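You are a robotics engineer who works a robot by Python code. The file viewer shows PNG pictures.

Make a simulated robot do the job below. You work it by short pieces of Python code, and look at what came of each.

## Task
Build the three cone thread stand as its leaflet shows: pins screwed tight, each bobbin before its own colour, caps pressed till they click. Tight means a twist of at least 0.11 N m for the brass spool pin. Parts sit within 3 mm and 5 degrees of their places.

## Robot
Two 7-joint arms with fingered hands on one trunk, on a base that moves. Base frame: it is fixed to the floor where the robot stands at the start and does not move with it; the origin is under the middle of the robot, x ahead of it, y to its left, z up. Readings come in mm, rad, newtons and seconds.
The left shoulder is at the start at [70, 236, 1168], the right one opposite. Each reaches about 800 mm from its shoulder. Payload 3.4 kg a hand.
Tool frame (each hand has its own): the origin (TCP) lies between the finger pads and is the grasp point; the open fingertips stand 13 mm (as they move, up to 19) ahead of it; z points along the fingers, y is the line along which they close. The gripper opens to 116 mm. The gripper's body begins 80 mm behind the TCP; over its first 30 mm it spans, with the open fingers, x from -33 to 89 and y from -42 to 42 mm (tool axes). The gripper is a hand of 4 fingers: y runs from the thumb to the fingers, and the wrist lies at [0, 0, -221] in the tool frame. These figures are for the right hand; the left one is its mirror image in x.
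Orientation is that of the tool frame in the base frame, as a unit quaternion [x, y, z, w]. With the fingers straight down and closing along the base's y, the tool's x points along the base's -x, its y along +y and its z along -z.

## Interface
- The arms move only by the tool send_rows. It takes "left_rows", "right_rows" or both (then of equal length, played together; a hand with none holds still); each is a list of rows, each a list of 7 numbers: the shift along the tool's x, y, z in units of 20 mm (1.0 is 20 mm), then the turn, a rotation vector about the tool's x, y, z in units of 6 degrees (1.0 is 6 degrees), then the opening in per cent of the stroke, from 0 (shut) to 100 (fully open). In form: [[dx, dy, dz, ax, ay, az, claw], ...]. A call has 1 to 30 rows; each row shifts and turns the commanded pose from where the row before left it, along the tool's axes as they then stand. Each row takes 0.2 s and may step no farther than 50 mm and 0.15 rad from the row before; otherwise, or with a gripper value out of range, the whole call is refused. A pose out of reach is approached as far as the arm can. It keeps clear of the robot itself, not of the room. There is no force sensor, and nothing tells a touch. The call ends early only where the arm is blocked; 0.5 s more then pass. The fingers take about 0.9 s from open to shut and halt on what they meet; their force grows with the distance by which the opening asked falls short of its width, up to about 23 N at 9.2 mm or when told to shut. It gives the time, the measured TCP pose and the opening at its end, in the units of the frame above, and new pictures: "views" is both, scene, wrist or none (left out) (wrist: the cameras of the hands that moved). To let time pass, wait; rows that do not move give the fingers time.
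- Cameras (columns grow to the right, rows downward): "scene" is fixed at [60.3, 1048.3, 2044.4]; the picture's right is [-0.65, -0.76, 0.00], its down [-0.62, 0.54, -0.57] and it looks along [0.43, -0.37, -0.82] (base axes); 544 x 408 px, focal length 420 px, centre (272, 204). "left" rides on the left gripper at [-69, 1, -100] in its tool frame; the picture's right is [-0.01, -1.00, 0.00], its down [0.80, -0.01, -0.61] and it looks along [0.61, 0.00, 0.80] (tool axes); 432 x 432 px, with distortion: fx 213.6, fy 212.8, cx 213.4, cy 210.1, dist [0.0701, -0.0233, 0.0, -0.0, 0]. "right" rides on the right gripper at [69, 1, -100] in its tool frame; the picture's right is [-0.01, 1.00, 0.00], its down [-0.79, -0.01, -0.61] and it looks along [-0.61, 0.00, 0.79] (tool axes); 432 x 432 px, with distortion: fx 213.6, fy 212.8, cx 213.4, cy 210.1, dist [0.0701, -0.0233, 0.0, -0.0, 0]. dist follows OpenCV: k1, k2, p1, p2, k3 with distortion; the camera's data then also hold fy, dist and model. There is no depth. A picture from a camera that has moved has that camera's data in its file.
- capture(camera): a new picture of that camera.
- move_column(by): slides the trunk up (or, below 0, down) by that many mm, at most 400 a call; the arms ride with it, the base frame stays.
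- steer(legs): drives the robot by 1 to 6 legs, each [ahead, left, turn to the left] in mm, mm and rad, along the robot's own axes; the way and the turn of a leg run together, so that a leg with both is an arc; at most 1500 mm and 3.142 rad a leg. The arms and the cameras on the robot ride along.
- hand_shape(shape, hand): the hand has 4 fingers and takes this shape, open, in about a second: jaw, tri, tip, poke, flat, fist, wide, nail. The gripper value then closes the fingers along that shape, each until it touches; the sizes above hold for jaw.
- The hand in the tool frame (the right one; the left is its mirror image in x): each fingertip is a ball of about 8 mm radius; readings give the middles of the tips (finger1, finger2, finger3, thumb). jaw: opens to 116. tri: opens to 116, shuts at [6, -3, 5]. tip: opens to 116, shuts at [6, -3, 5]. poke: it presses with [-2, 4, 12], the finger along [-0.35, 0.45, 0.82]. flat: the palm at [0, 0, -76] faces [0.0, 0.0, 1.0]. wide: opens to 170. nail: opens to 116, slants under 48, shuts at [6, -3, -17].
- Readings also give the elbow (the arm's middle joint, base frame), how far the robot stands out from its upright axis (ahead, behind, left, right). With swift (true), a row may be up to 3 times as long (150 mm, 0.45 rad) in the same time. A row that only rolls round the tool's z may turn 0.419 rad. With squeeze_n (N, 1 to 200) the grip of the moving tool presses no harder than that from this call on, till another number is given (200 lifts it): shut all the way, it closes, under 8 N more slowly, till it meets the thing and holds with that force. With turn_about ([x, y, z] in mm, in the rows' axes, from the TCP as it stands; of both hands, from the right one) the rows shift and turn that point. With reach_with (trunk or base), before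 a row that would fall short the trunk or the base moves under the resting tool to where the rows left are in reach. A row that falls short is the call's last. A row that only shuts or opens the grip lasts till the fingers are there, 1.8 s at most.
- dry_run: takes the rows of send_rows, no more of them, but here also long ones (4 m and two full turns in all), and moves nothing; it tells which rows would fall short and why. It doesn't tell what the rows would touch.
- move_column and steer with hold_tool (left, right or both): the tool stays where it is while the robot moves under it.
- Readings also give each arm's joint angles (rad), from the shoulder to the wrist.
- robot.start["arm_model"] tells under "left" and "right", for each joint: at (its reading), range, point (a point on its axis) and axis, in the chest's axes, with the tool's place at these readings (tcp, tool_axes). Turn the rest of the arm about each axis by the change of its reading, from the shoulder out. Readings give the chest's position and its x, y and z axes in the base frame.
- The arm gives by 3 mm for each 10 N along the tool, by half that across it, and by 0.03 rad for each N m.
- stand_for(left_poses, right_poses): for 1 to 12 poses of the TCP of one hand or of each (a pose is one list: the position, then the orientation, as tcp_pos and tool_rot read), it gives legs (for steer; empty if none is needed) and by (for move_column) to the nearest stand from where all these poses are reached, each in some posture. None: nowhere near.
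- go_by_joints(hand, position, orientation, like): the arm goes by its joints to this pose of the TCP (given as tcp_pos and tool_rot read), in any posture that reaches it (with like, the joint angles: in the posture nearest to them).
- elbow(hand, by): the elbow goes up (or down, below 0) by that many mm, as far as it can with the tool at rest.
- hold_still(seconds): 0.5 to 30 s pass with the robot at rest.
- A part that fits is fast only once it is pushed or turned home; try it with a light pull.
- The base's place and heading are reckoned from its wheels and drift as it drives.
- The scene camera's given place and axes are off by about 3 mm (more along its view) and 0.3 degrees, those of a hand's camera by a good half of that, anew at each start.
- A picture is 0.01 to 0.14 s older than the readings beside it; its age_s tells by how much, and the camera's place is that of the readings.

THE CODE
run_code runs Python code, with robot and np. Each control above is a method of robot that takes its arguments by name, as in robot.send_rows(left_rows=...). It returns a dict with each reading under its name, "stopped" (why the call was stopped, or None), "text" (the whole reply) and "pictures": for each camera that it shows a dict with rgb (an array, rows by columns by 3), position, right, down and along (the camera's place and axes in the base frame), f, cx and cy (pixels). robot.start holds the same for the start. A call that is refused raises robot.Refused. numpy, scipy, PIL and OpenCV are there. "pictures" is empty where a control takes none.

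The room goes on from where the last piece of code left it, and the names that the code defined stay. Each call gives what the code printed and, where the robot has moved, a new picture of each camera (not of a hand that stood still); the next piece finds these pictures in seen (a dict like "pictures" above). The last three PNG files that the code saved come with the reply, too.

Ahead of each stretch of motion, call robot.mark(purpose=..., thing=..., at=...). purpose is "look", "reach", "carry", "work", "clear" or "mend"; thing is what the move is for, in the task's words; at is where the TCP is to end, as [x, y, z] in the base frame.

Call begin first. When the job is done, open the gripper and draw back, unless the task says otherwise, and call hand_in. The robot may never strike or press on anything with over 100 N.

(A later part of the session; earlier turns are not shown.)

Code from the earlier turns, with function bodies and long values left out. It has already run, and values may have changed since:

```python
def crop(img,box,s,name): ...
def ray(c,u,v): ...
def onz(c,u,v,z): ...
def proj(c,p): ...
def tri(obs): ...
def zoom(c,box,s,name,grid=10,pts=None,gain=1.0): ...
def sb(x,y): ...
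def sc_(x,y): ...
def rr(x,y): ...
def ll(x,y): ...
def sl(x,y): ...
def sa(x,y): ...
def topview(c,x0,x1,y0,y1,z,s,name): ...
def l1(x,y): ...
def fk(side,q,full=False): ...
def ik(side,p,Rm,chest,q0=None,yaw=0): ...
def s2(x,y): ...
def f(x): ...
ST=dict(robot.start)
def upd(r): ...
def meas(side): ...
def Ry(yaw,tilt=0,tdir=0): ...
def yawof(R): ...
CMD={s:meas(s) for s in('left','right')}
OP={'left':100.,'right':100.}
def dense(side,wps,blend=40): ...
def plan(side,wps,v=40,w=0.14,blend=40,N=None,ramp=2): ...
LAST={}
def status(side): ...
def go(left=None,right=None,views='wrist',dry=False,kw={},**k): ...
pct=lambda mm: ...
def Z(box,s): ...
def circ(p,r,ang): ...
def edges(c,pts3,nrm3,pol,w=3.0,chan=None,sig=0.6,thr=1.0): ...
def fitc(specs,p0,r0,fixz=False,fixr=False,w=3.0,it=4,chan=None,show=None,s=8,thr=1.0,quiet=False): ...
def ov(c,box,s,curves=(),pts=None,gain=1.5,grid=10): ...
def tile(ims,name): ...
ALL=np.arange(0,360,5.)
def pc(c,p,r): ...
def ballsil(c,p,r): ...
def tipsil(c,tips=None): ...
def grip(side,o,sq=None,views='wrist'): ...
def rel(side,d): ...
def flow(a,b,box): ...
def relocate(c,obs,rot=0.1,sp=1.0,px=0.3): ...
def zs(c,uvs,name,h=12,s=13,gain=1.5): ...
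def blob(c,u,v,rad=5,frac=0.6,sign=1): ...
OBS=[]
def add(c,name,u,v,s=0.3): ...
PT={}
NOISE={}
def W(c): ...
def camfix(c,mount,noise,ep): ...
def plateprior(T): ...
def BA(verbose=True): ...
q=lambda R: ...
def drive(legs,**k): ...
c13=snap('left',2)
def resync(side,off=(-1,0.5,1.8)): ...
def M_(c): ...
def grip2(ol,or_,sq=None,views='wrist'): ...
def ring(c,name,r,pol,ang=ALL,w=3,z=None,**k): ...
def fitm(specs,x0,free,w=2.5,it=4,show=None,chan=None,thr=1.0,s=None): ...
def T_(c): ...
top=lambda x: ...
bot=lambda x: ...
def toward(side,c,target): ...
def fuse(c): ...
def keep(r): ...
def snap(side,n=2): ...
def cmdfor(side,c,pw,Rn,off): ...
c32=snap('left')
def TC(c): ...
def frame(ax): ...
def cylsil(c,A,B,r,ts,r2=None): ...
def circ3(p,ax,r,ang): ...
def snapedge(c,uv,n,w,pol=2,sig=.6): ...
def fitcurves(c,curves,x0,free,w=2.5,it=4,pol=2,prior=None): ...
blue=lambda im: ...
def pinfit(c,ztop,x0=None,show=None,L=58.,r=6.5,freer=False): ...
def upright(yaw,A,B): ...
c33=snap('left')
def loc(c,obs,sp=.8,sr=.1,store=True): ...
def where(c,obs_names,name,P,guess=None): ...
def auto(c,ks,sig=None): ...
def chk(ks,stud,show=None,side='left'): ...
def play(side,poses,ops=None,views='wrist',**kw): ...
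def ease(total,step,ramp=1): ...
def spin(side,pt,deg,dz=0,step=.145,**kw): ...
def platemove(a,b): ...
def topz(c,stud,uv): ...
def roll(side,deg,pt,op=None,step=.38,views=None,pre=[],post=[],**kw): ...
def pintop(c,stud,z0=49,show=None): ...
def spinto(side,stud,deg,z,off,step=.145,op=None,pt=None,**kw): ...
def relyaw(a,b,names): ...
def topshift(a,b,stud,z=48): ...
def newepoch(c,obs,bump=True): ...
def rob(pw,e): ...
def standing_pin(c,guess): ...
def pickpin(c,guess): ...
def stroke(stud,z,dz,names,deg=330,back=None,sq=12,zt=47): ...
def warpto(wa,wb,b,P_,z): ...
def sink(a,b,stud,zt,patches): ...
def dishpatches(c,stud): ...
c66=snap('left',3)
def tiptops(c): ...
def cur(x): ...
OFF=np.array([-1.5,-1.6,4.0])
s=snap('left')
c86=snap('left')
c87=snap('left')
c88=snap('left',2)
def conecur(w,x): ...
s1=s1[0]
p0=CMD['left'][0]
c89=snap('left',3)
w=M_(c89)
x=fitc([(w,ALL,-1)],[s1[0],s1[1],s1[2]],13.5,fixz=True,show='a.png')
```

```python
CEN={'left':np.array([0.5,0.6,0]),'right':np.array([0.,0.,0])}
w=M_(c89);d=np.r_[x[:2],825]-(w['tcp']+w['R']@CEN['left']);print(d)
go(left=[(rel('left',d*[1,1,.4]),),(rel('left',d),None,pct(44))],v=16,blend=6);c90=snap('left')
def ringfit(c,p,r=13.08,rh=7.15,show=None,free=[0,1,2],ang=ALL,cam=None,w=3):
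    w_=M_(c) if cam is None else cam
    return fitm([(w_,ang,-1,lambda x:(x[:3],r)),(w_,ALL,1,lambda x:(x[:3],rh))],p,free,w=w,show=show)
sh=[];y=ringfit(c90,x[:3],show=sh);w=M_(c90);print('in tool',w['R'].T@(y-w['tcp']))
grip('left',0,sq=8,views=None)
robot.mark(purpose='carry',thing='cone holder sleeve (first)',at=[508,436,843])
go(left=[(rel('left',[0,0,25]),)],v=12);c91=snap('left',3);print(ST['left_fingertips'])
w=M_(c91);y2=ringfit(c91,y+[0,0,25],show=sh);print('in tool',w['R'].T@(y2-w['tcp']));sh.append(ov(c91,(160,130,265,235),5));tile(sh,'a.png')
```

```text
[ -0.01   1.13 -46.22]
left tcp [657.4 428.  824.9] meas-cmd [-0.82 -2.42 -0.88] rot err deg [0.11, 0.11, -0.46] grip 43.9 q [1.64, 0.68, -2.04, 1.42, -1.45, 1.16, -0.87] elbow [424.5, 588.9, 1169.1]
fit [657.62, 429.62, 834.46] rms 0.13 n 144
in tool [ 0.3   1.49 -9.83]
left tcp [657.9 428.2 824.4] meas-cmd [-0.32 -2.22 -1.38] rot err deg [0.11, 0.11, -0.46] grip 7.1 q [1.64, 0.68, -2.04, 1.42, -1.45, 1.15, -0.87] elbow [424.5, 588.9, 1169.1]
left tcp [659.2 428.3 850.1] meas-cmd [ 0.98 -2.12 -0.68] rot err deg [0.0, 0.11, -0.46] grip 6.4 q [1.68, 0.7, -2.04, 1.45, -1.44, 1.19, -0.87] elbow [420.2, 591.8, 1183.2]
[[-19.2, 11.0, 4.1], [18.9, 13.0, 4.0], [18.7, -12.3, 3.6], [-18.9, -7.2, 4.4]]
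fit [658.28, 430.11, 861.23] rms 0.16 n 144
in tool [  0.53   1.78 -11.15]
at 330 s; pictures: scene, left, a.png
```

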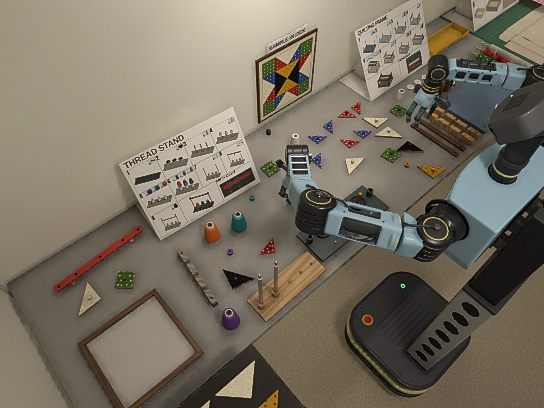

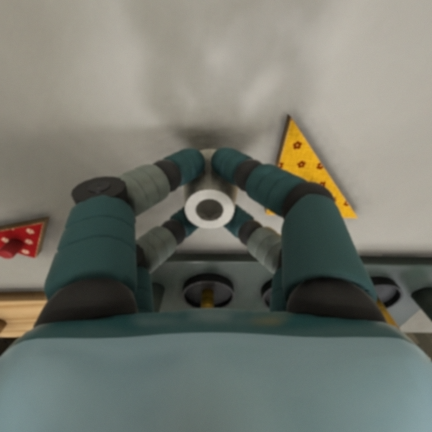

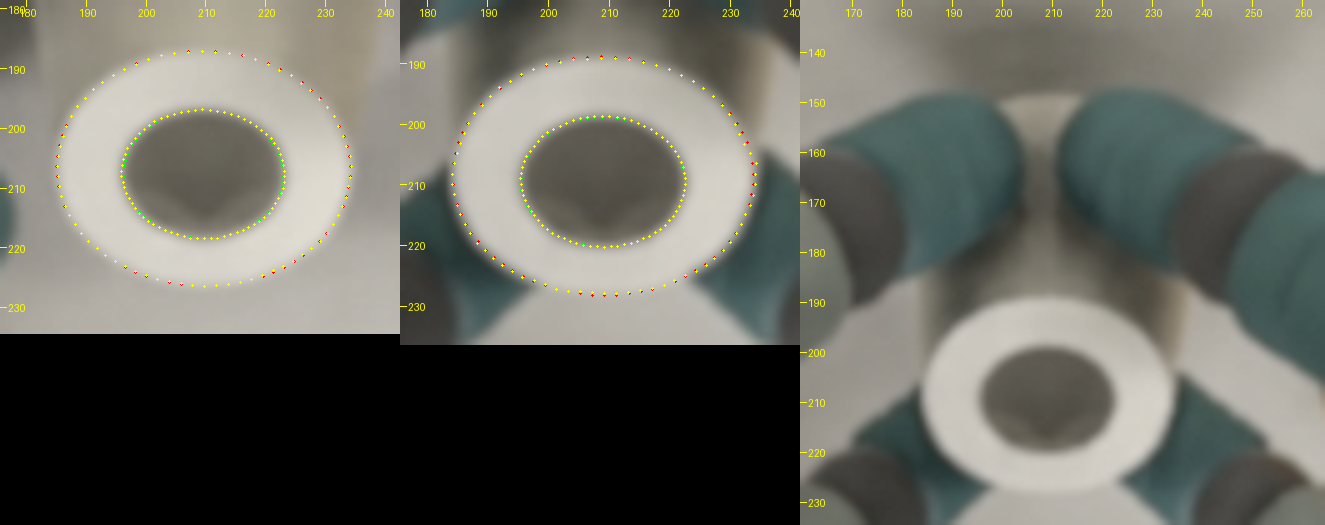

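```python
def ringpose(c,x0,r=13.08,rh=7.15,ang=ALL,show=None,w=2.5):
    "top ring's centre and axis in the tool frame"
    t=TC(c)
    def cur(x):
        ax=np.array([x[3],x[4],1.]);return [proj(t,circ3(x[:3],ax,r,ang)),proj(t,circ3(x[:3],ax,rh,ALL))]
    x,rms,e=fitcurves(t,cur,np.r_[x0,0,0],[0,1,2,3,4],w=w);print('ring',x[:3],'tilt deg',np.degrees(x[3:]),'rms',round(rms,2))
    if show is not None:
        uv=np.vstack(cur(x));lo=uv.min(0).astype(int)-8;hi=uv.max(0).astype(int)+8;show.append(ov(c,(lo[0],lo[1],hi[0],hi[1]),450/max(hi-lo),cur(x),e))
    ax=np.array([x[3],x[4],1.]);return x[:3],ax/np.linalg.norm(ax)
ringpose(c90,[0.3,1.5,-9.8]);sA,sax=ringpose(c91,[0.5,1.8,-11.1])
for i in(1,2,3): PT['top%d'%i]=PT['stud%d'%i]+[0,0,45.6]
sB=sA+np.array([0,0,37.])
R2=Ry(180);t=rob(PT['top1']+[0,0,14],4)-R2@sB
p0=CMD['left'][0]
go(left=[(p0+[-15,0,55],),(t+[60,0,4],),(t,R2)],blend=40,v=35);c92=snap('left',3)
w=W(c92);print([(k,proj(w,PT[k])) for k in PT if k[:3] in('peg','top','soc') or k[0]=='c'])
```

```text
ring [ 0.25  1.49 -9.9 ] tilt deg [-0.24 -0.31] rms 0.13
ring [  0.38   1.77 -11.35] tilt deg [-0.52 -0.02] rms 0.16
left tcp [508.1 431.2 913. ] meas-cmd [-0.07 -1.43 -0.65] rot err deg [0.11, 0.11, -0.46] grip 6.5 q [1.93, 1.12, -2.08, 2.21, -1.56, 1.34, -0.53] elbow [332.1, 672.7, 1204.4]
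[('cFL', array([111.68,  81.93])), ('cFR', array([523.25,  80.26])), ('cNL', array([144.54, 206.15])), ('cNR', array([429.52, 207.36])), ('cream', array([-92.34, 361.86])), ('peg1', array([208.64, 201.41])), ('peg2', array([291.31, 201.94])), ('peg3', array([377.47, 202.36])), ('sockL', array([135.51, 148.51])), ('sockR', array([501.96, 149.13])), ('top1', array([207.23, 167.21])), ('top2', array([332.04, 167.4 ])), ('top3', array([463.72, 167.11]))]
at 332 s; pictures: scene, left
```

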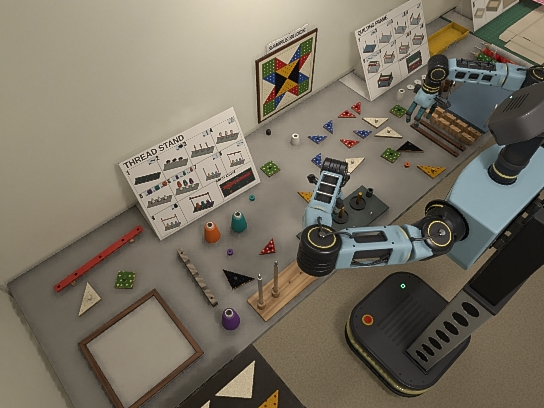

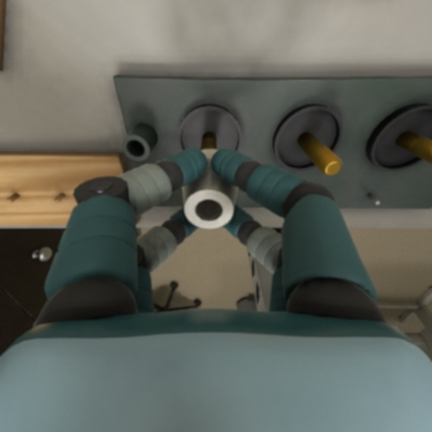

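```python
def auto(c,ks):
    w=W(c);o={}
    for k in ks:
        u,v=proj(w,PT[k]);s=213/np.linalg.norm(PT[k]-w['position'])
        if k.startswith('sock'):
            x=fitc([(w,ALL,1)],PT[k],6.8,fixz=True,w=4.5,quiet=True);o[k]=(*proj(w,x[:3]),.3)
        elif k.startswith('top'):
            def cur(x):
                A=np.r_[x,PT[k][2]];B=A-[0,0,58];d=w['position']-A;a0=np.degrees(np.arctan2(d[1],d[0]))
                return cylsil(w,A,B,6.5,np.linspace(.08,.5,10))+[proj(w,circ(A-[0,0,2.2],6.5,a0+180+np.arange(-60,61,10)))]
            x,rms,e=fitcurves(w,cur,PT[k][:2],[0,1],w=4.5,pol=blue);o[k]=(*proj(w,np.r_[x,PT[k][2]]),.5)
        else: o[k]=(*blob(c,u,v,int(5+2.5*s),.72 if k.startswith('stud') else .6),.3)
    return o
o=auto(c92,('sockL','top2'));o['peg3']=(*blob(c92,378,202,5,.7),.5)
zs(c92,[v[:2] for v in o.values()]+[(113.5,77.5),(209,138)],'a.png',h=14,s=11)
w=newepoch(c92,o);print('sleeve foot - pin top',w['tcp']+w['R']@sB-PT['top1'])
ov(w,(170,95,250,175),9,[pc(w,PT['stud1']-[0,0,12.4],6.5),pc(w,[*PT['stud1'][:2],818],29),pc(w,PT['top1'],6.5)]).save('b.png')
```

```text
epoch 5 [ 0.06 -2.53  0.08]
loc [-0.03  0.02 -0.64 -0.04  0.03  0.01] res {'sockL': [0.1, 0.0], 'top2': [-0.4, -0.4], 'peg3': [0.3, 0.5]}
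sleeve foot - pin top [-0.24 -1.76 13.03]
at 332 s; pictures: a.png, b.png
```

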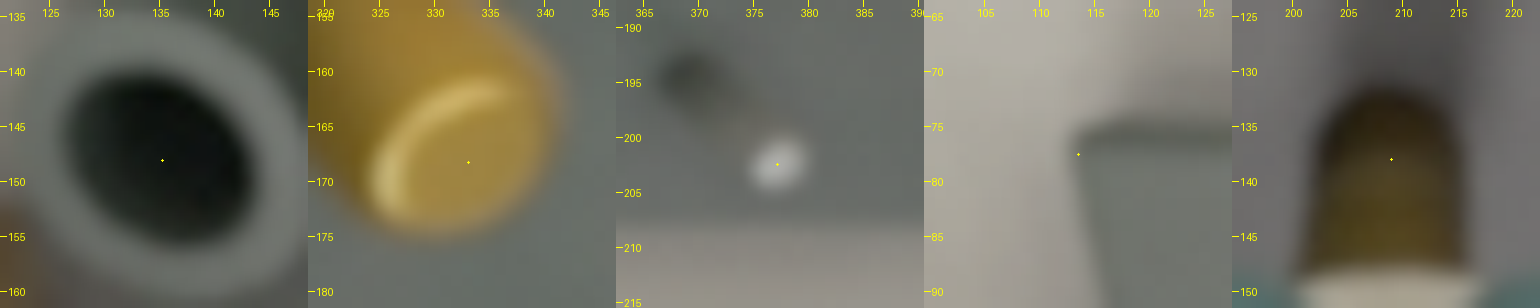

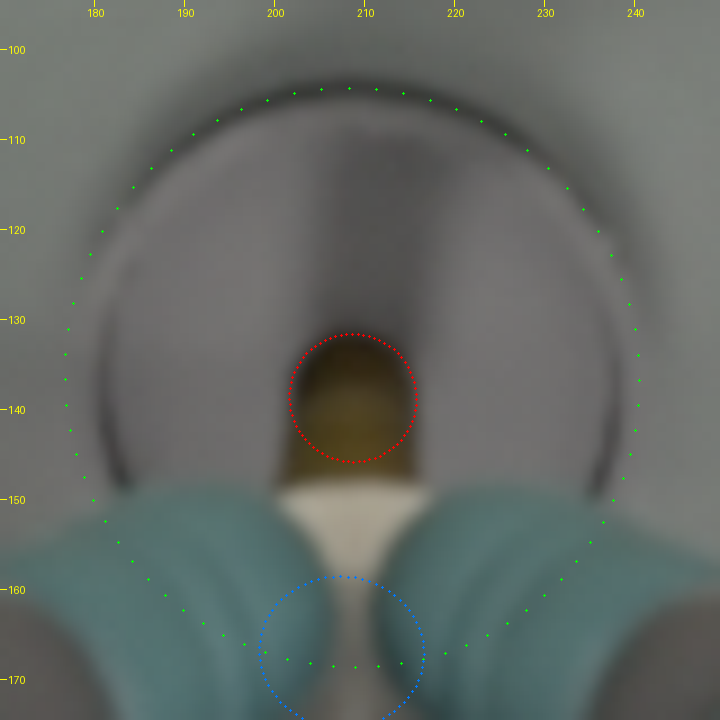

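```python
d=PT['top1']-(w['tcp']+w['R']@sB)
go(left=[(rel('left',d+[0,0,5]),),(rel('left',d+[0,0,-9]),)],v=7,blend=4);c93=snap('left')
ringpose(c93,sA);print(ST['left_fingertips'])
```

```text
left tcp [509. 433. 892.] meas-cmd [ 0.59 -1.39  0.38] rot err deg [0.0, 0.11, -0.46] grip 5.6 q [1.88, 1.11, -2.11, 2.19, -1.61, 1.29, -0.53] elbow [338.3, 668.9, 1198.8]
ring [  0.51   2.33 -10.88] tilt deg [-0.2  -1.51] rms 0.14
[[-18.5, 11.1, 3.7], [19.3, 12.0, 3.3], [19.2, -10.5, 3.8], [-18.9, -7.2, 4.4]]
at 334 s; pictures: scene, left
```

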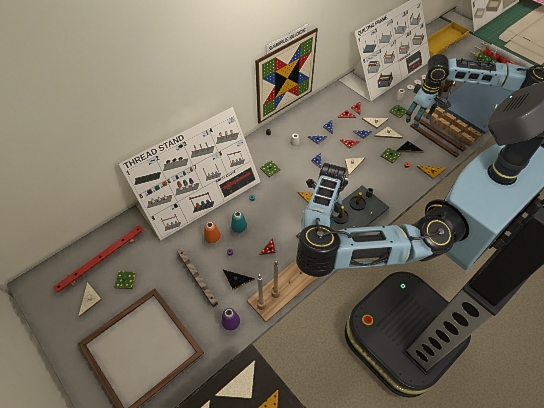

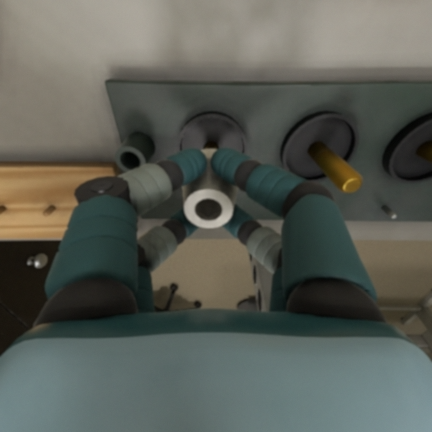

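```python
go(left=[(rel('left',[0,-0.3,-50.5]),)],v=12);c94=snap('left')
A_,_=ringpose(c94,sA);print(ST['left_fingertips'])
o=auto(c94,('top2',));w=loc(c94,o,store=False);print('sleeve top above stud',w['tcp']+w['R']@A_-PT['stud1'])
```

```text
left tcp [509.6 433.1 842.5] meas-cmd [ 1.19 -0.99  1.38] rot err deg [0.23, -0.11, -0.34] grip 5.8 q [1.83, 1.06, -2.2, 2.15, -1.69, 1.17, -0.5] elbow [346.9, 663.0, 1190.0]
ring [  0.4    1.99 -11.33] tilt deg [1.55 0.04] rms 0.4
[[-18.9, 11.2, 2.2], [19.3, 12.0, 3.3], [18.8, -11.2, 2.7], [-20.4, -5.5, 3.6]]
loc [ 0.1   0.83 -1.14  0.02  0.    0.  ] res {'top2': [-0.1, -0.1]}
sleeve top above stud [ 1.17  1.32 24.84]
at 336 s; pictures: scene, left
```

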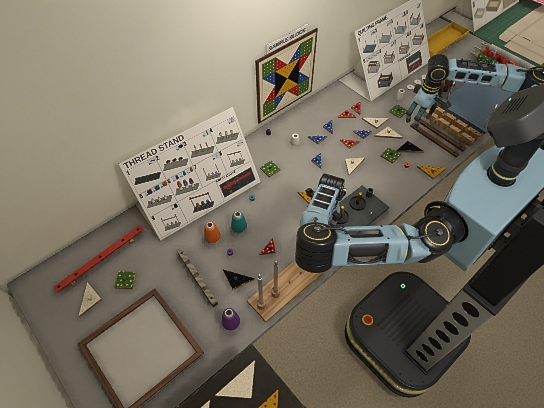

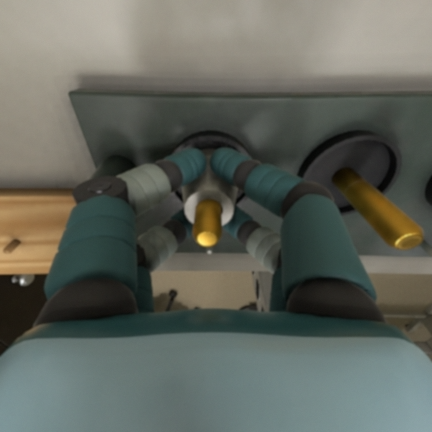

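```python
robot.mark(purpose='clear',thing='cone holder sleeve (first)',at=[509,433,918])
grip('left',pct(36));c95=snap('left')
t=TC(c95);x=fitm([(t,np.arange(50,311,5.),-1,lambda x:(x[:3]*[1,1,1],13.08))],A_,[0,1,2],w=2.5);print('ring after release',x,'before',A_)
go(left=[(rel('left',[0,0,76]),None,pct(50))],v=30,views=None)
robot.mark(purpose='reach',thing='cone holder sleeves (the two far ones)',at=[878,218,826])
r=drive([[147,-141,0]])
resync('left',(0,0,0));resync('right',(0,0,0))
c96=snap('left');r96=snap('right')
```

```text
left tcp [509.9 432.3 841. ] meas-cmd [ 1.49 -1.79 -0.12] rot err deg [0.11, 0.11, -0.46] grip 37.5 q [1.83, 1.06, -2.2, 2.15, -1.69, 1.16, -0.5] elbow [352.4, 665.1, 1187.1]
fit [0.45, 2.6, -12.59] rms 0.19 n 36
ring after release [  0.45   2.6  -12.59] before [  0.4    1.99 -11.33]
left tcp [509.5 432.1 915.9] meas-cmd [ 1.09 -1.99 -1.22] rot err deg [0.11, 0.11, -0.46] grip 49.8 q [1.97, 1.13, -2.09, 2.21, -1.53, 1.35, -0.55] elbow [330.2, 674.6, 1206.4]
base [277.8  59.2   0. ] stopped None
left tcp [655.8 293.6 917.1] meas-cmd [-4.41  0.46 -0.02] rot err deg [0.11, 0.23, -0.4] grip 49.8 q [1.97, 1.13, -2.09, 2.21, -1.53, 1.35, -0.54] elbow [477.5, 532.6, 1206.0]
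right tcp [ 723.7 -262.7  941.8] meas-cmd [-9.76 -1.97  1.8 ] rot err deg [0.11, -0.11, -0.06] grip 56.3 q [1.57, 1.23, -1.57, 1.88, 1.57, -1.57, -0.92] elbow [464.1, -423.6, 1164.8]
at 341 s; pictures: scene, right, left
```

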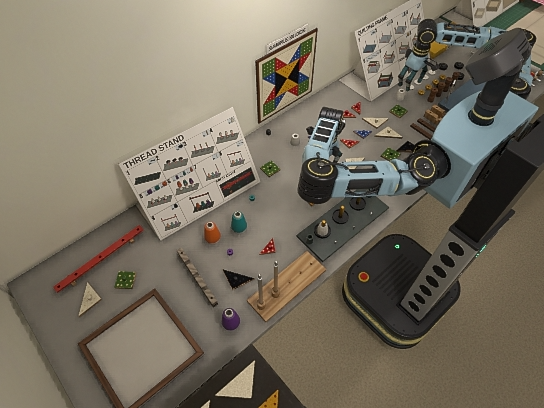

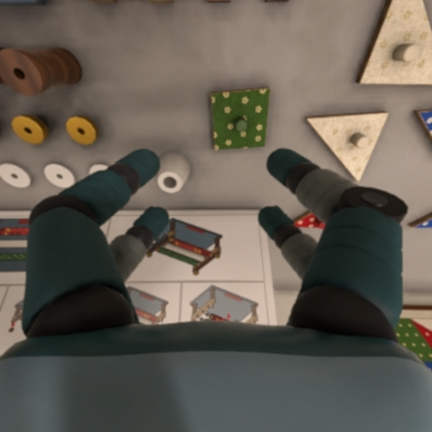

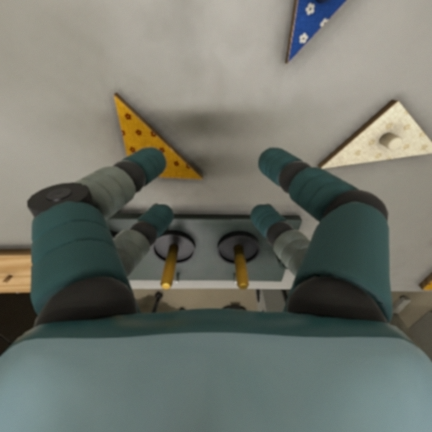

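```python
w=M_(r96);s3=onz(w,*blob(r96,170,181,7,.5,-1),835);s3=ringfit(r96,s3,free=[0,1]);s2=np.array([878.,218,835])
L=[([s2[0]-25,s2[1]+8,905],),([s2[0],s2[1],868],Ry(180))];Rr=[([s3[0]-8,s3[1]+8,905],),([s3[0],s3[1],868],Ry(180),pct(50))]
go(left=L,right=Rr,dry=True)
go(left=L,right=Rr,v=35);c97=snap('left',3);r97=snap('right',3)
sh=[];s2=ringfit(c97,onz(M_(c97),*blob(c97,212,170,13,.5,-1),835),free=[0,1],show=sh);s3=ringfit(r97,onz(M_(r97),*blob(r97,214,171,13,.5,-1),835),free=[0,1],show=sh);tile(sh,'a.png')
ringfit(c97,s2);ringfit(r97,s3)
```

```text
fit [773.56, -310.31, 835.0] rms 0.16 n 142
9 rows
every row is in reach
left fingertips at the last pose, as now bent (base frame): [[897.0, 251.0, 863.0], [859.0, 251.0, 863.0], [859.0, 185.0, 861.0], [897.0, 186.0, 862.0]]
right fingertips at the last pose, as now bent (base frame): [[755.0, -274.0, 862.0], [793.0, -274.0, 863.0], [793.0, -346.0, 863.0], [755.0, -346.0, 862.0]]
left tcp [877.8 217.4 866.3] meas-cmd [-0.2 -0.6 -1.7] rot err deg [0.23, 0.23, -0.23] grip 49.8 q [1.61, 0.31, -1.94, 0.92, -1.32, 1.31, -1.0] elbow [609.5, 354.0, 1162.2]
right tcp [ 773.7 -309.5  866.4] meas-cmd [ 0.14  0.81 -1.6 ] rot err deg [0.11, -0.11, 0.23] grip 49.8 q [1.43, 1.12, -1.6, 1.55, 1.51, -1.41, -1.14] elbow [486.0, -410.1, 1141.1]
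fit [878.02, 215.77, 835.0] rms 0.17 n 124
fit [773.15, -309.74, 835.0] rms 0.23 n 135
fit [877.92, 215.76, 834.81] rms 0.16 n 124
fit [773.03, -309.74, 835.22] rms 0.23 n 135
at 344 s; pictures: scene, right, left, a.png
```

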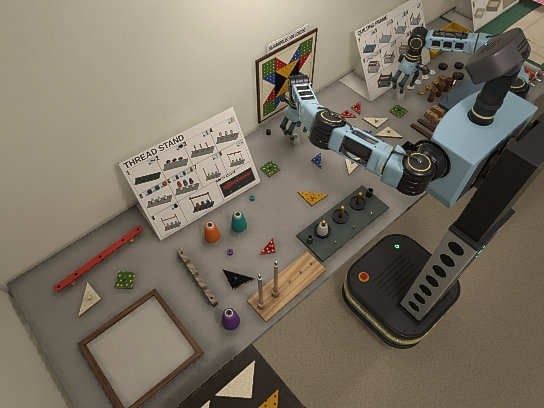

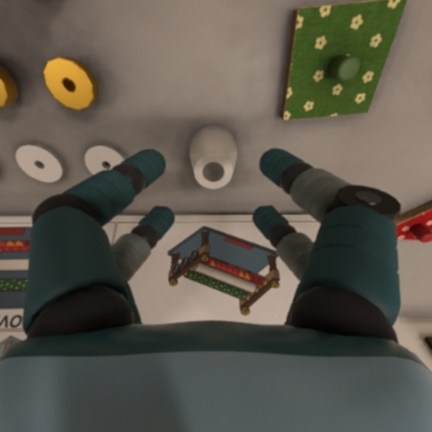

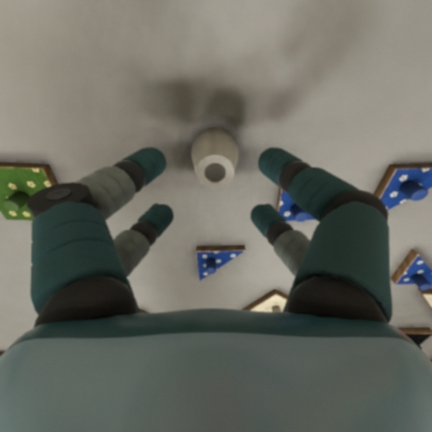

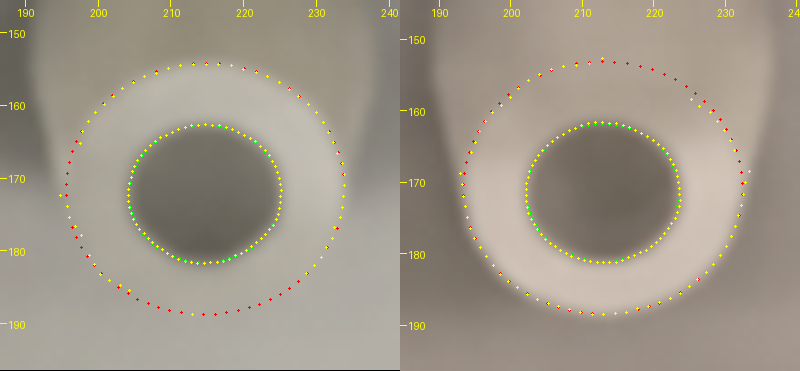

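```python
CEN['right']=np.array([0.,0.3,0])
wl,wr=M_(c97),M_(r97);dl=np.r_[s2[:2],824.5]-(wl['tcp']+wl['R']@np.array([0.4,1.2,0]));dr=np.r_[s3[:2],824.5]-(wr['tcp']+wr['R']@CEN['right'])
go(left=[(rel('left',dl*[1,1,.4]),),(rel('left',dl),None,pct(44))],right=[(rel('right',dr*[1,1,.4]),),(rel('right',dr),None,pct(44))],v=16,blend=6)
ringpose(LAST['left'],[0.4,1.2,-10.5]);ringpose(LAST['right'],[0,0.3,-10.5])
grip2(0,0,sq=8,views=None)
robot.mark(purpose='carry',thing='cone holder sleeves (the two far ones)',at=[507,346,843])
go(left=[(rel('left',[0,0,25]),)],right=[(rel('right',[0,0,25]),)],v=12);c98=snap('left',3);r98=snap('right',3);print(ST['left_fingertips'],ST['right_fingertips'])
sh=[];sA,sax=ringpose(c98,[0.4,1.5,-11.5],show=sh);rA,rax=ringpose(r98,[0,0.5,-11.5],show=sh);tile(sh,'a.png')
```

```text
left tcp [879.2 214.6 825.6] meas-cmd [ 1.36 -0.76 -0.53] rot err deg [0.23, 0.23, -0.23] grip 44.5 q [1.51, 0.26, -1.96, 0.83, -1.34, 1.24, -1.03] elbow [614.2, 342.5, 1140.5]
right tcp [ 773.4 -309.   824.7] meas-cmd [ 0.96  1.4  -1.09] rot err deg [0.11, 0.11, 0.34] grip 43.4 q [1.35, 1.09, -1.64, 1.5, 1.48, -1.3, -1.14] elbow [493.4, -403.5, 1131.4]
ring [  1.53   0.77 -10.02] tilt deg [ 1.44 -0.07] rms 0.36
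ring [  0.19  -0.12 -10.91] tilt deg [ 0.42 -0.07] rms 0.25
left tcp [879.6 215.  825.7] meas-cmd [ 1.76 -0.36 -0.43] rot err deg [0.23, 0.23, -0.23] grip 0.0 q [1.51, 0.26, -1.96, 0.83, -1.34, 1.24, -1.03] elbow [614.2, 342.5, 1140.5]
right tcp [ 773.4 -309.3  824.6] meas-cmd [ 0.96  1.1  -1.19] rot err deg [0.23, -0.0, 0.23] grip 5.3 q [1.35, 1.09, -1.64, 1.5, 1.49, -1.3, -1.15] elbow [493.4, -403.5, 1131.4]
left tcp [878.1 216.2 850.4] meas-cmd [ 0.26  0.84 -0.73] rot err deg [0.23, 0.23, -0.23] grip 0.0 q [1.57, 0.29, -1.94, 0.89, -1.34, 1.28, -1.01] elbow [612.7, 348.9, 1157.7]
right tcp [ 773.6 -309.8  850.9] meas-cmd [1.16 0.6  0.11] rot err deg [0.23, -0.0, 0.23] grip 5.2 q [1.39, 1.11, -1.61, 1.53, 1.5, -1.36, -1.14] elbow [491.1, -406.9, 1138.8]
[[-18.7, 13.3, 4.0], [19.2, 8.9, 6.1], [19.6, -4.0, 4.8], [-20.8, -5.7, 4.1]] [[19.1, 13.3, 3.8], [-19.2, 10.8, 5.3], [-19.5, -10.1, 3.9], [20.4, -8.5, 3.9]]
ring [ -1.17   2.93 -10.66] tilt deg [-0.89 -0.28] rms 0.28
ring [  0.35   1.32 -10.76] tilt deg [-0.87 -0.08] rms 0.24
at 350 s; pictures: scene, right, left, a.png
```

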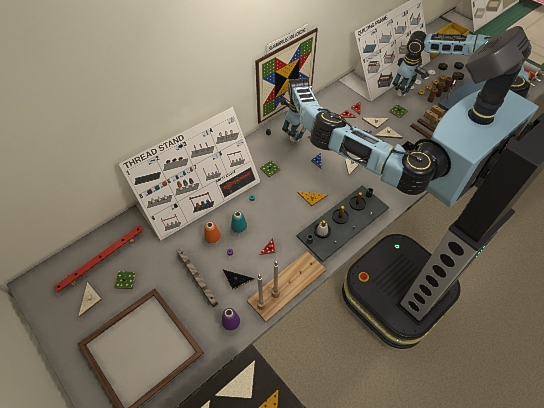

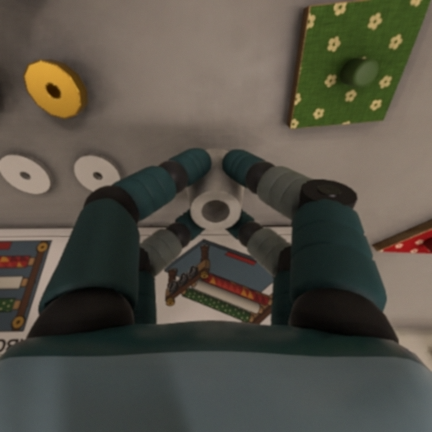

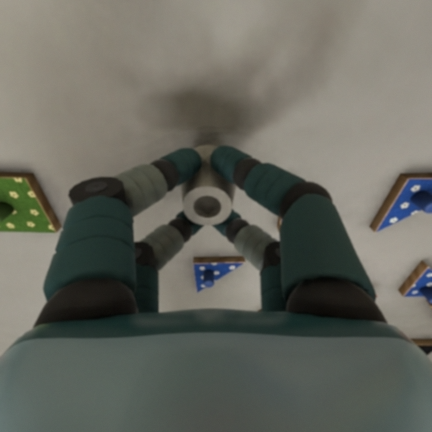

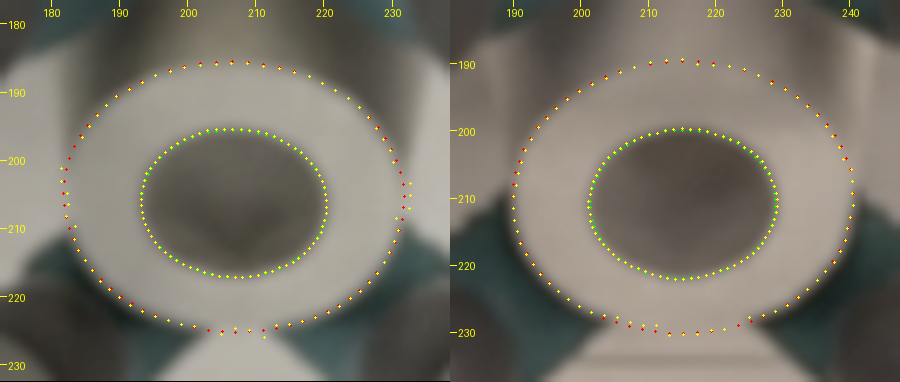

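```python
sB=sA+[0,0,37.];rB=rA+[0,0,37.]
tl=rob(PT['top2']+[0,0,15],5)-Ry(180)@sB;db=np.array([190-ST['robot x, y, heading'][0]+3,290-ST['robot x, y, heading'][1],0]);print(tl,db)
go(left=[(rel('left',[-10,-3,45]),),(tl-db,Ry(180))],right=[(rel('right',[-8,8,45]),),(np.array([515,125,916])-db,)],v=40,blend=35,views=None)
r=drive([[float(db[0]),float(db[1]),0]]);resync('left',(0,0,0));resync('right',(0,0,0))
c99=snap('left',3);r99=snap('right',3)
w=W(c99);print([(k,proj(w,PT[k])) for k in PT if k[:3] in('peg','top','soc')])
w=W(r99);print([(k,proj(w,PT[k])) for k in PT if k[:3] in('peg','top','soc')])
```

```text
[505.75 343.52 915.34] [-84.8 230.8   0. ]
left tcp [590.5 112.4 913.8] meas-cmd [-0.05 -0.32 -1.54] rot err deg [0.23, 0.23, -0.23] grip 0.0 q [1.9, 0.48, -1.95, 2.23, -1.46, 1.22, 0.09] elbow [586.7, 399.5, 1235.6]
right tcp [ 600.  -105.5  915.9] meas-cmd [ 0.2  0.3 -0.1] rot err deg [0.11, -0.0, 0.23] grip 4.9 q [1.49, 1.03, -1.59, 2.4, 1.48, -1.54, -0.2] elbow [510.9, -395.1, 1152.3]
base [192.7 286.9  -0. ] stopped None
left tcp [506.8 338.9 914.8] meas-cmd [ 0.99  0.68 -0.54] rot err deg [0.34, 0.11, -0.06] grip 0.0 q [1.9, 0.48, -1.95, 2.23, -1.46, 1.22, 0.09] elbow [502.7, 626.5, 1234.8]
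right tcp [515.5 122.5 914.6] meas-cmd [ 1.96  2.85 -1.4 ] rot err deg [0.34, 0.11, 0.52] grip 4.9 q [1.48, 1.03, -1.59, 2.4, 1.47, -1.54, -0.21] elbow [420.3, -165.0, 1150.6]
[('peg1', array([121.69, 199.36])), ('peg2', array([204.84, 200.46])), ('peg3', array([287.45, 201.35])), ('sockL', array([ 19.14, 143.88])), ('sockR', array([385.58, 148.64])), ('top1', array([ 75.51, 163.32])), ('top2', array([201.61, 165.84])), ('top3', array([326.24, 166.61]))]
[('peg1', array([546.25,  84.05])), ('peg2', array([540.78,  37.58])), ('peg3', array([424.52,  27.24])), ('sockL', array([584.26, 150.59])), ('sockR', array([310.16, 134.31])), ('top1', array([589.53, 162.11])), ('top2', array([550.56, 150.22])), ('top3', array([422.05, 149.17]))]
at 356 s; pictures: scene, right, left
```

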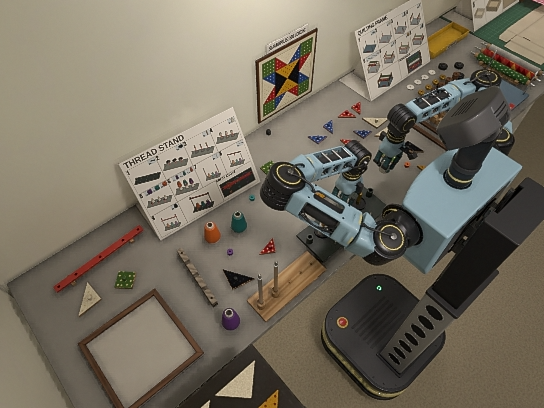

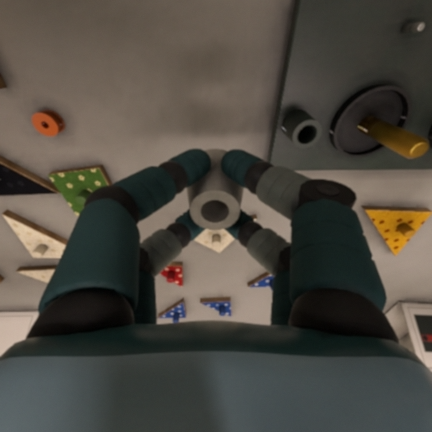

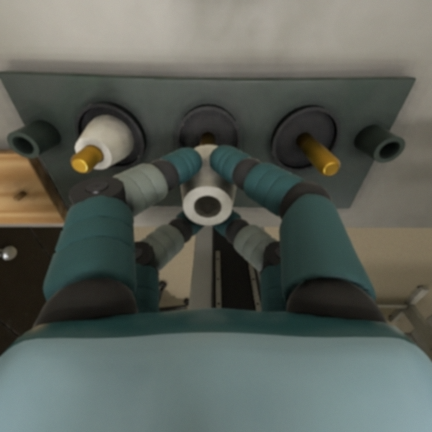

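```python
newepoch(c99,{'sockL':(22.5,145,1),'sockR':(390,151,1),'top3':(331,168,1),'top1':(80,164.5,1)},bump=False)
o=auto(c99,('sockL','sockR','top3','top1'));w=newepoch(c99,o,bump=False)
zs(c99,[v[:2] for v in o.values()],'a.png',h=14,s=11)
sA,sax=ringpose(c99,sA);sB=sA+[0,0,37.]+[-0.3,0,0]
print('sleeve foot - pin top',w['tcp']+w['R']@sB-PT['top2'])
o=auto(r99,('sockR','top3','peg3'));wr=loc(r99,o,sp=1.5,store=False);zs(r99,[v[:2] for v in o.values()],'b.png',h=14,s=11)
```

```text
epoch 7 [0.99 0.68 0.25]
loc [-0.02  0.01 -0.7  -0.   -0.    0.  ] res {'sockL': [0.4, -0.3], 'sockR': [-0.5, -0.6], 'top3': [-0.1, 0.4], 'top1': [0.1, -0.0]}
epoch 7 [0.77 0.44 0.04]
loc [ 0.   -0.12 -2.12  0.18  0.05 -0.01] res {'sockL': [-0.5, 0.6], 'sockR': [-0.3, 0.2], 'top3': [0.3, -0.8], 'top1': [1.5, -1.5]}
ring [ -1.07   2.76 -10.42] tilt deg [-1.1  -0.47] rms 0.16
sleeve foot - pin top [ 1.75 -2.13 11.16]
loc [-0.4   0.08 -1.28  0.07  0.12 -0.08] res {'sockR': [0.0, 0.3], 'top3': [-1.9, -0.9], 'peg3': [0.7, -0.0]}
at 356 s; pictures: a.png, b.png
```

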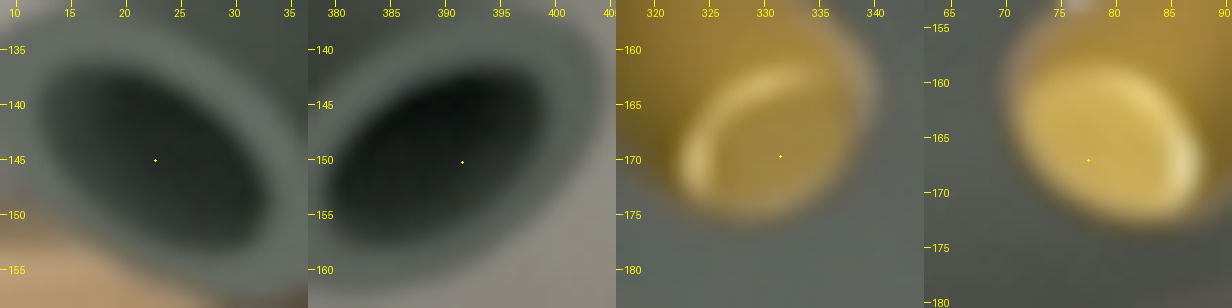

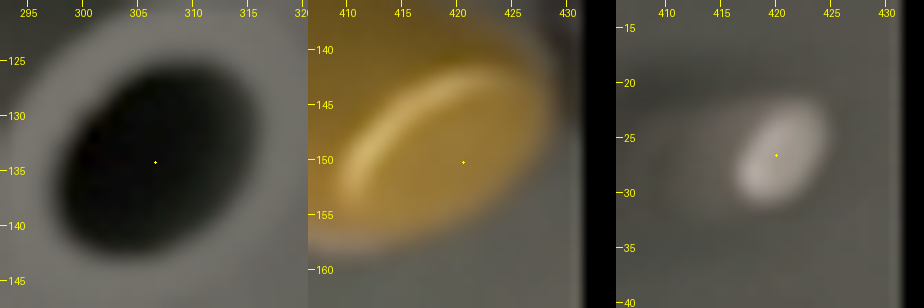

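```python
NOISE.pop(c99['id'])
w=newepoch(c99,{'sockL':(22.6,145.0,.3),'sockR':(389.3,149.8,.3),'top3':(331.3,168.2,.7),'top1':(78.6,165.8,.7)},bump=False)
OBS[:]=[o for o in OBS if not o[1].startswith('top')]
d=PT['top2']-(w['tcp']+w['R']@sB);print(d)
go(left=[(rel('left',d+[0,0,5]),),(rel('left',d+[0,0,-9]),)],v=7,blend=4);c100=snap('left')
A_,_=ringpose(c100,sA);print(ST['left_fingertips'])
```

```text
epoch 7 [0.78 0.27 0.09]
loc [-0.   -0.   -0.81 -0.    0.01 -0.  ] res {'sockL': [-0.1, 0.1], 'sockR': [0.1, 0.0], 'top3': [-0.8, -0.2], 'top1': [0.9, -1.0]}
[ -1.75   2.26 -12.46]
left tcp [505.5 343.5 894. ] meas-cmd [0.45 2.34 0.66] rot err deg [0.0, 0.0, -0.0] grip 0.0 q [1.87, 0.48, -1.99, 2.23, -1.53, 1.19, 0.11] elbow [506.5, 630.3, 1225.1]
ring [ -1.25   2.93 -10.75] tilt deg [-1.72 -1.56] rms 0.18
[[-18.5, 13.0, 3.6], [19.2, 8.9, 6.1], [19.6, -4.0, 4.8], [-20.8, -5.7, 4.1]]
at 357 s; pictures: scene, left
```

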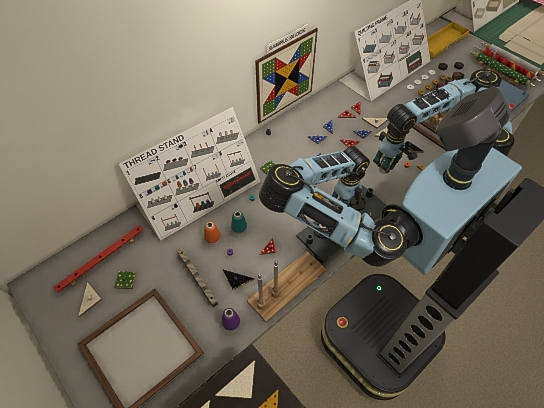

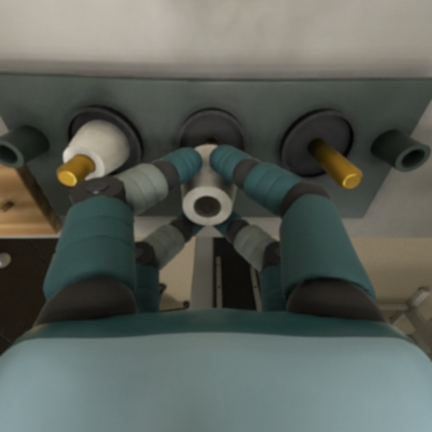

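```python
go(left=[(rel('left',[0,-0.8,-51]),)],v=12);c101=snap('left');A_,_=ringpose(c101,sA)
robot.mark(purpose='clear',thing='cone holder sleeve (second)',at=[506,344,918])
grip('left',pct(36));c102=snap('left')
t=TC(c102);x=fitm([(t,np.arange(50,311,5.),-1,lambda x:(x[:3],13.08))],A_,[0,1,2],w=2.5);print('sleeve top z',W(c102)['tcp'][2]-x[2])
wr=loc(r99,{'sockR':(306.6,134.3,.3),'peg3':(420.1,26.6,.3),'top3':(419.5,149.3,.8)},sp=1.5,store=False)
rA,rax=ringpose(r99,rA);rB=rA+[-0.3,0,37.]
tr=cmdfor('right',r99,PT['top3']+[0,0,14],wr['R'],rB)
robot.mark(purpose='carry',thing='cone holder sleeve (third)',at=[506,256,843])
p0=CMD['left'][0]
Lw=[(p0+[0,0,78],None,pct(36)),([700,490,915],Ry(180),pct(36))]
Rw=[(rel('right',[0,3,0]),),(rel('right',[0,10,0]),),(tr,)]
rows,poses=plan('left',Lw,v=35,blend=25);n=len(rows);p0r,R0r=CMD['right']
u=np.r_[np.zeros(4),ease(n-4-1,1)][:n];u=np.r_[u,np.ones(n-len(u))];u[-1]=1
rp=[(p0r+(tr-p0r)*k,R0r) for k in u];rr_=[];p=p0r
for q_,Q in rp: rr_.append([*map(float,R0r.T@(q_-p)/20),0,0,0,0.]);p=q_
r=upd(robot.send_rows(left_rows=rows,right_rows=rr_,views='both'));CMD['left']=poses[-1];OP['left']=rows[-1][6];CMD['right']=rp[-1];keep(r);status('left');status('right');print(r['stopped'])
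r103=snap('right',3);c103=snap('left',3);w=W(r103);print([(k,proj(w,PT[k])) for k in PT if k[:3] in('peg','top','soc')])
```

```text
left tcp [505.8 342.8 843. ] meas-cmd [0.75 2.44 0.66] rot err deg [0.34, 0.11, -0.0] grip 0.0 q [1.76, 0.43, -2.08, 2.18, -1.67, 1.12, 0.15] elbow [518.5, 618.3, 1199.6]
ring [-0.72  2.44 -9.71] tilt deg [ 2.82 -0.91] rms 0.6
left tcp [504.3 343.3 842.2] meas-cmd [-0.75  2.94 -0.14] rot err deg [0.34, 0.11, -0.0] grip 37.1 q [1.76, 0.43, -2.08, 2.18, -1.68, 1.12, 0.15] elbow [515.8, 615.2, 1197.0]
fit [-4.57, 1.29, -15.1] rms 0.42 n 32
sleeve top z 856.8235164504932
loc [-0.49  0.14 -0.44  0.04  0.05 -0.05] res {'sockR': [-0.1, -0.1], 'peg3': [0.3, 0.1], 'top3': [-1.5, -0.3]}
ring [  0.78   0.92 -11.25] tilt deg [0.6  0.88] rms 0.23
left tcp [699.2 492.8 915.2] meas-cmd [-0.8  2.8  0.2] rot err deg [-0.0, -0.11, -0.11] grip 36.6 q [1.85, 0.73, -2.02, 1.63, -1.38, 1.3, -0.74] elbow [476.7, 689.8, 1212.4]
right tcp [504.8 257.  914.6] meas-cmd [-0.97  1.46  1.  ] rot err deg [0.23, 0.0, 0.0] grip 4.1 q [1.48, 0.48, -1.58, 2.18, 1.47, -1.57, 0.13] elbow [512.1, -49.2, 1142.3]
None
[('peg1', array([470.64,  49.78])), ('peg2', array([340.61,  50.01])), ('peg3', array([211.35,  51.1 ])), ('sockL', array([506.31, 147.43])), ('sockR', array([138.07, 148.38])), ('top1', array([469.46, 165.59])), ('top2', array([337.2 , 166.44])), ('top3', array([211.17, 166.91]))]
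at 364 s; pictures: scene, right, left
```

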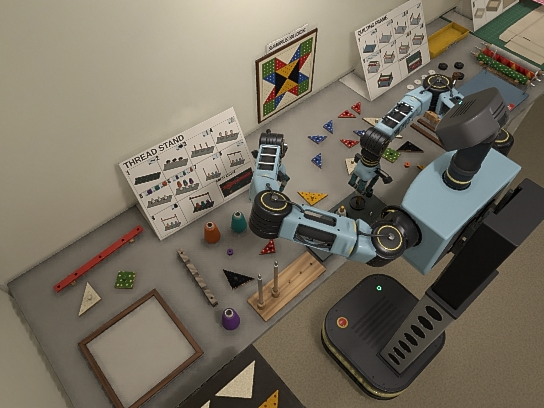

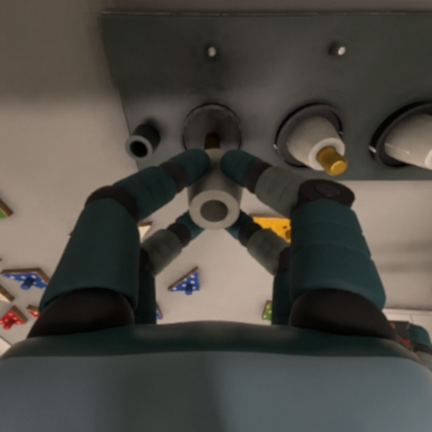

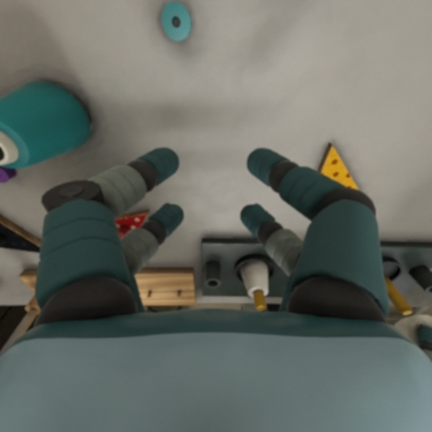

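```python
o=auto(r103,('sockR','peg3','peg2'));w=loc(r103,o);zs(r103,[v[:2] for v in o.values()],'a.png',h=14,s=11)
rA,rax=ringpose(r103,rA);rB=rA+[-0.3,0,37.]
d=PT['top3']-(w['tcp']+w['R']@rB);print(d)
s=PT['stud2']
ov(w,(265,95,365,185),9,[pc(w,s+[0,0,24.6],13.08),pc(w,s-[0,0,12.4],18),pc(w,PT['top2'],5.5)],gain=1.2).save('b.png')
```

```text
loc [-0.2  -0.17 -0.23  0.    0.    0.01] res {'sockR': [-0.0, -0.1], 'peg3': [0.0, 0.2], 'peg2': [0.0, -0.1]}
ring [  0.82   0.54 -11.06] tilt deg [0.22 1.46] rms 0.21
[  0.46  -1.42 -14.67]
at 364 s; pictures: a.png, b.png
```

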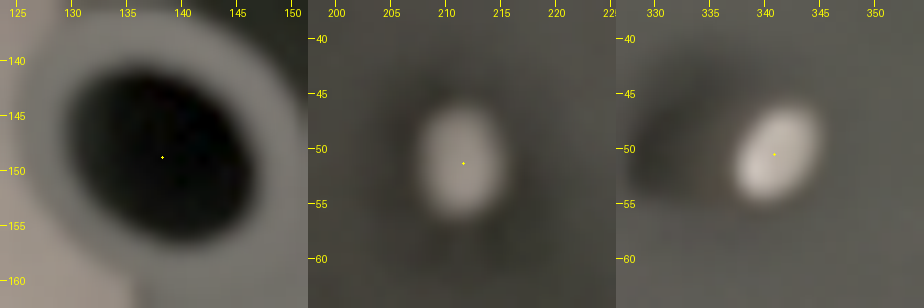

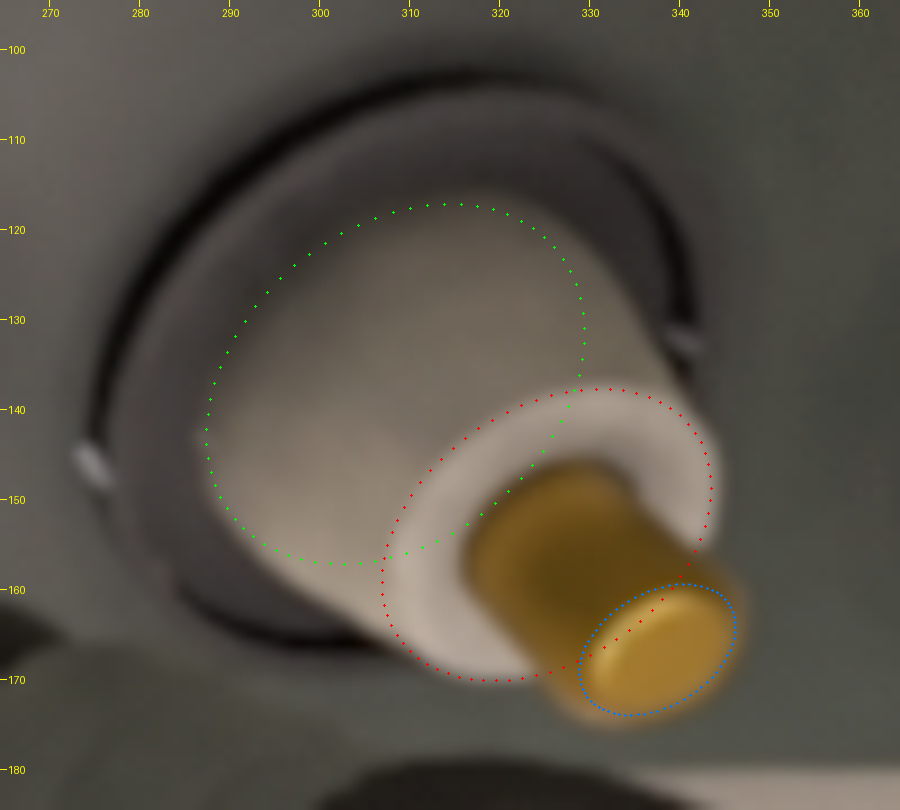

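```python
go(right=[(rel('right',d+[0,0,5]),),(rel('right',d+[0,0,-9]),)],v=7,blend=4);r104=snap('right')
A_,_=ringpose(r104,rA)
ok=abs(A_[2]-rA[2])<1.2 and (meas('right')[0]-CMD['right'][0])[2]<3.5;print(ok)
if ok:
    go(right=[(rel('right',[0,0,-50.8]),)],v=12);r105=snap('right');A_,_=ringpose(r105,rA)
```

```text
right tcp [504.4 255.8 890.3] meas-cmd [-1.83  1.67  0.37] rot err deg [0.23, 0.11, 0.0] grip 4.3 q [1.44, 0.49, -1.63, 2.17, 1.4, -1.54, 0.12] elbow [508.9, -50.2, 1128.1]
ring [  0.79   0.41 -11.21] tilt deg [0.75 2.  ] rms 0.25
True
right tcp [504.8 256.  842.4] meas-cmd [-1.43  1.87  3.27] rot err deg [0.23, 0.0, 0.0] grip 5.2 q [1.35, 0.48, -1.72, 2.13, 1.27, -1.46, 0.1] elbow [508.0, -47.2, 1105.8]
ring [  1.01   1.26 -11.95] tilt deg [ 2.9  -0.46] rms 0.58
at 368 s; pictures: scene, right
```

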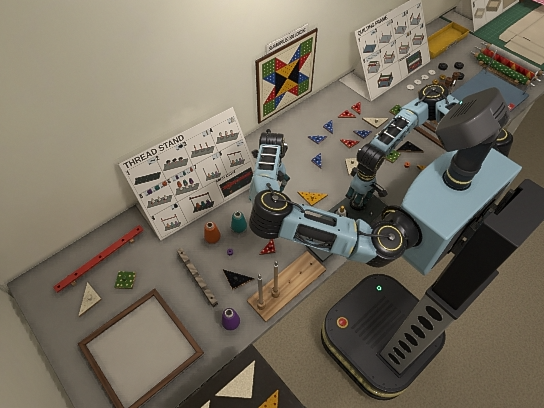

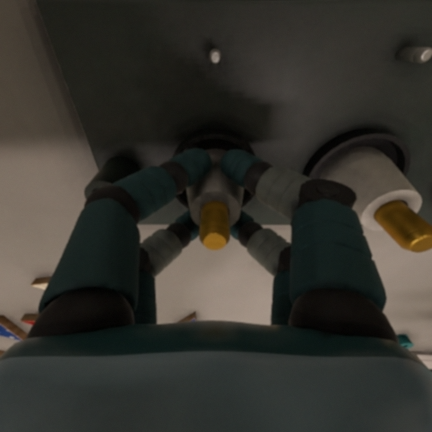

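```python
robot.mark(purpose='clear',thing='cone holder sleeve (third)',at=[505,256,918])
grip('right',pct(36),views=None)
ob=onz(M_(r99),*blob(r99,44,123,4,.5,-1),809);print('orange bobbin',ob)
robot.mark(purpose='reach',thing='orange bobbin',at=[ob[0]+19,ob[1],815])
resync('right',(0,0,0));AXR=np.array([19.0,0.3,0])
t=np.r_[ob[:2],862]-Ry(180)@AXR
go(right=[(rel('right',[0,0,76]),),([t[0],t[1]+50,905],),(t,Ry(180),pct(36))],v=40,blend=30);r106=snap('right',3)
tile([ov(r106,(185,105,245,165),8,gain=1.3),ov(r99,(20,100,80,150),8,gain=1.3),ov(c103,(150,0,205,55),8,gain=1.3)],'a.png')
```

```text
right tcp [505.9 255.7 840. ] meas-cmd [-0.33  1.57  0.87] rot err deg [0.23, 0.0, 0.0] grip 36.3 q [1.35, 0.48, -1.72, 2.12, 1.27, -1.46, 0.11] elbow [505.0, -47.4, 1106.1]
orange bobbin [506.05 -27.35 809.  ]
right tcp [525.  -26.8 862.4] meas-cmd [-0.05  0.85  0.4 ] rot err deg [0.23, -0.0, 0.11] grip 35.9 q [1.32, 1.54, -1.62, 2.31, 1.36, -1.36, -0.78] elbow [293.4, -219.5, 1154.0]
at 373 s; pictures: scene, right, a.png
```

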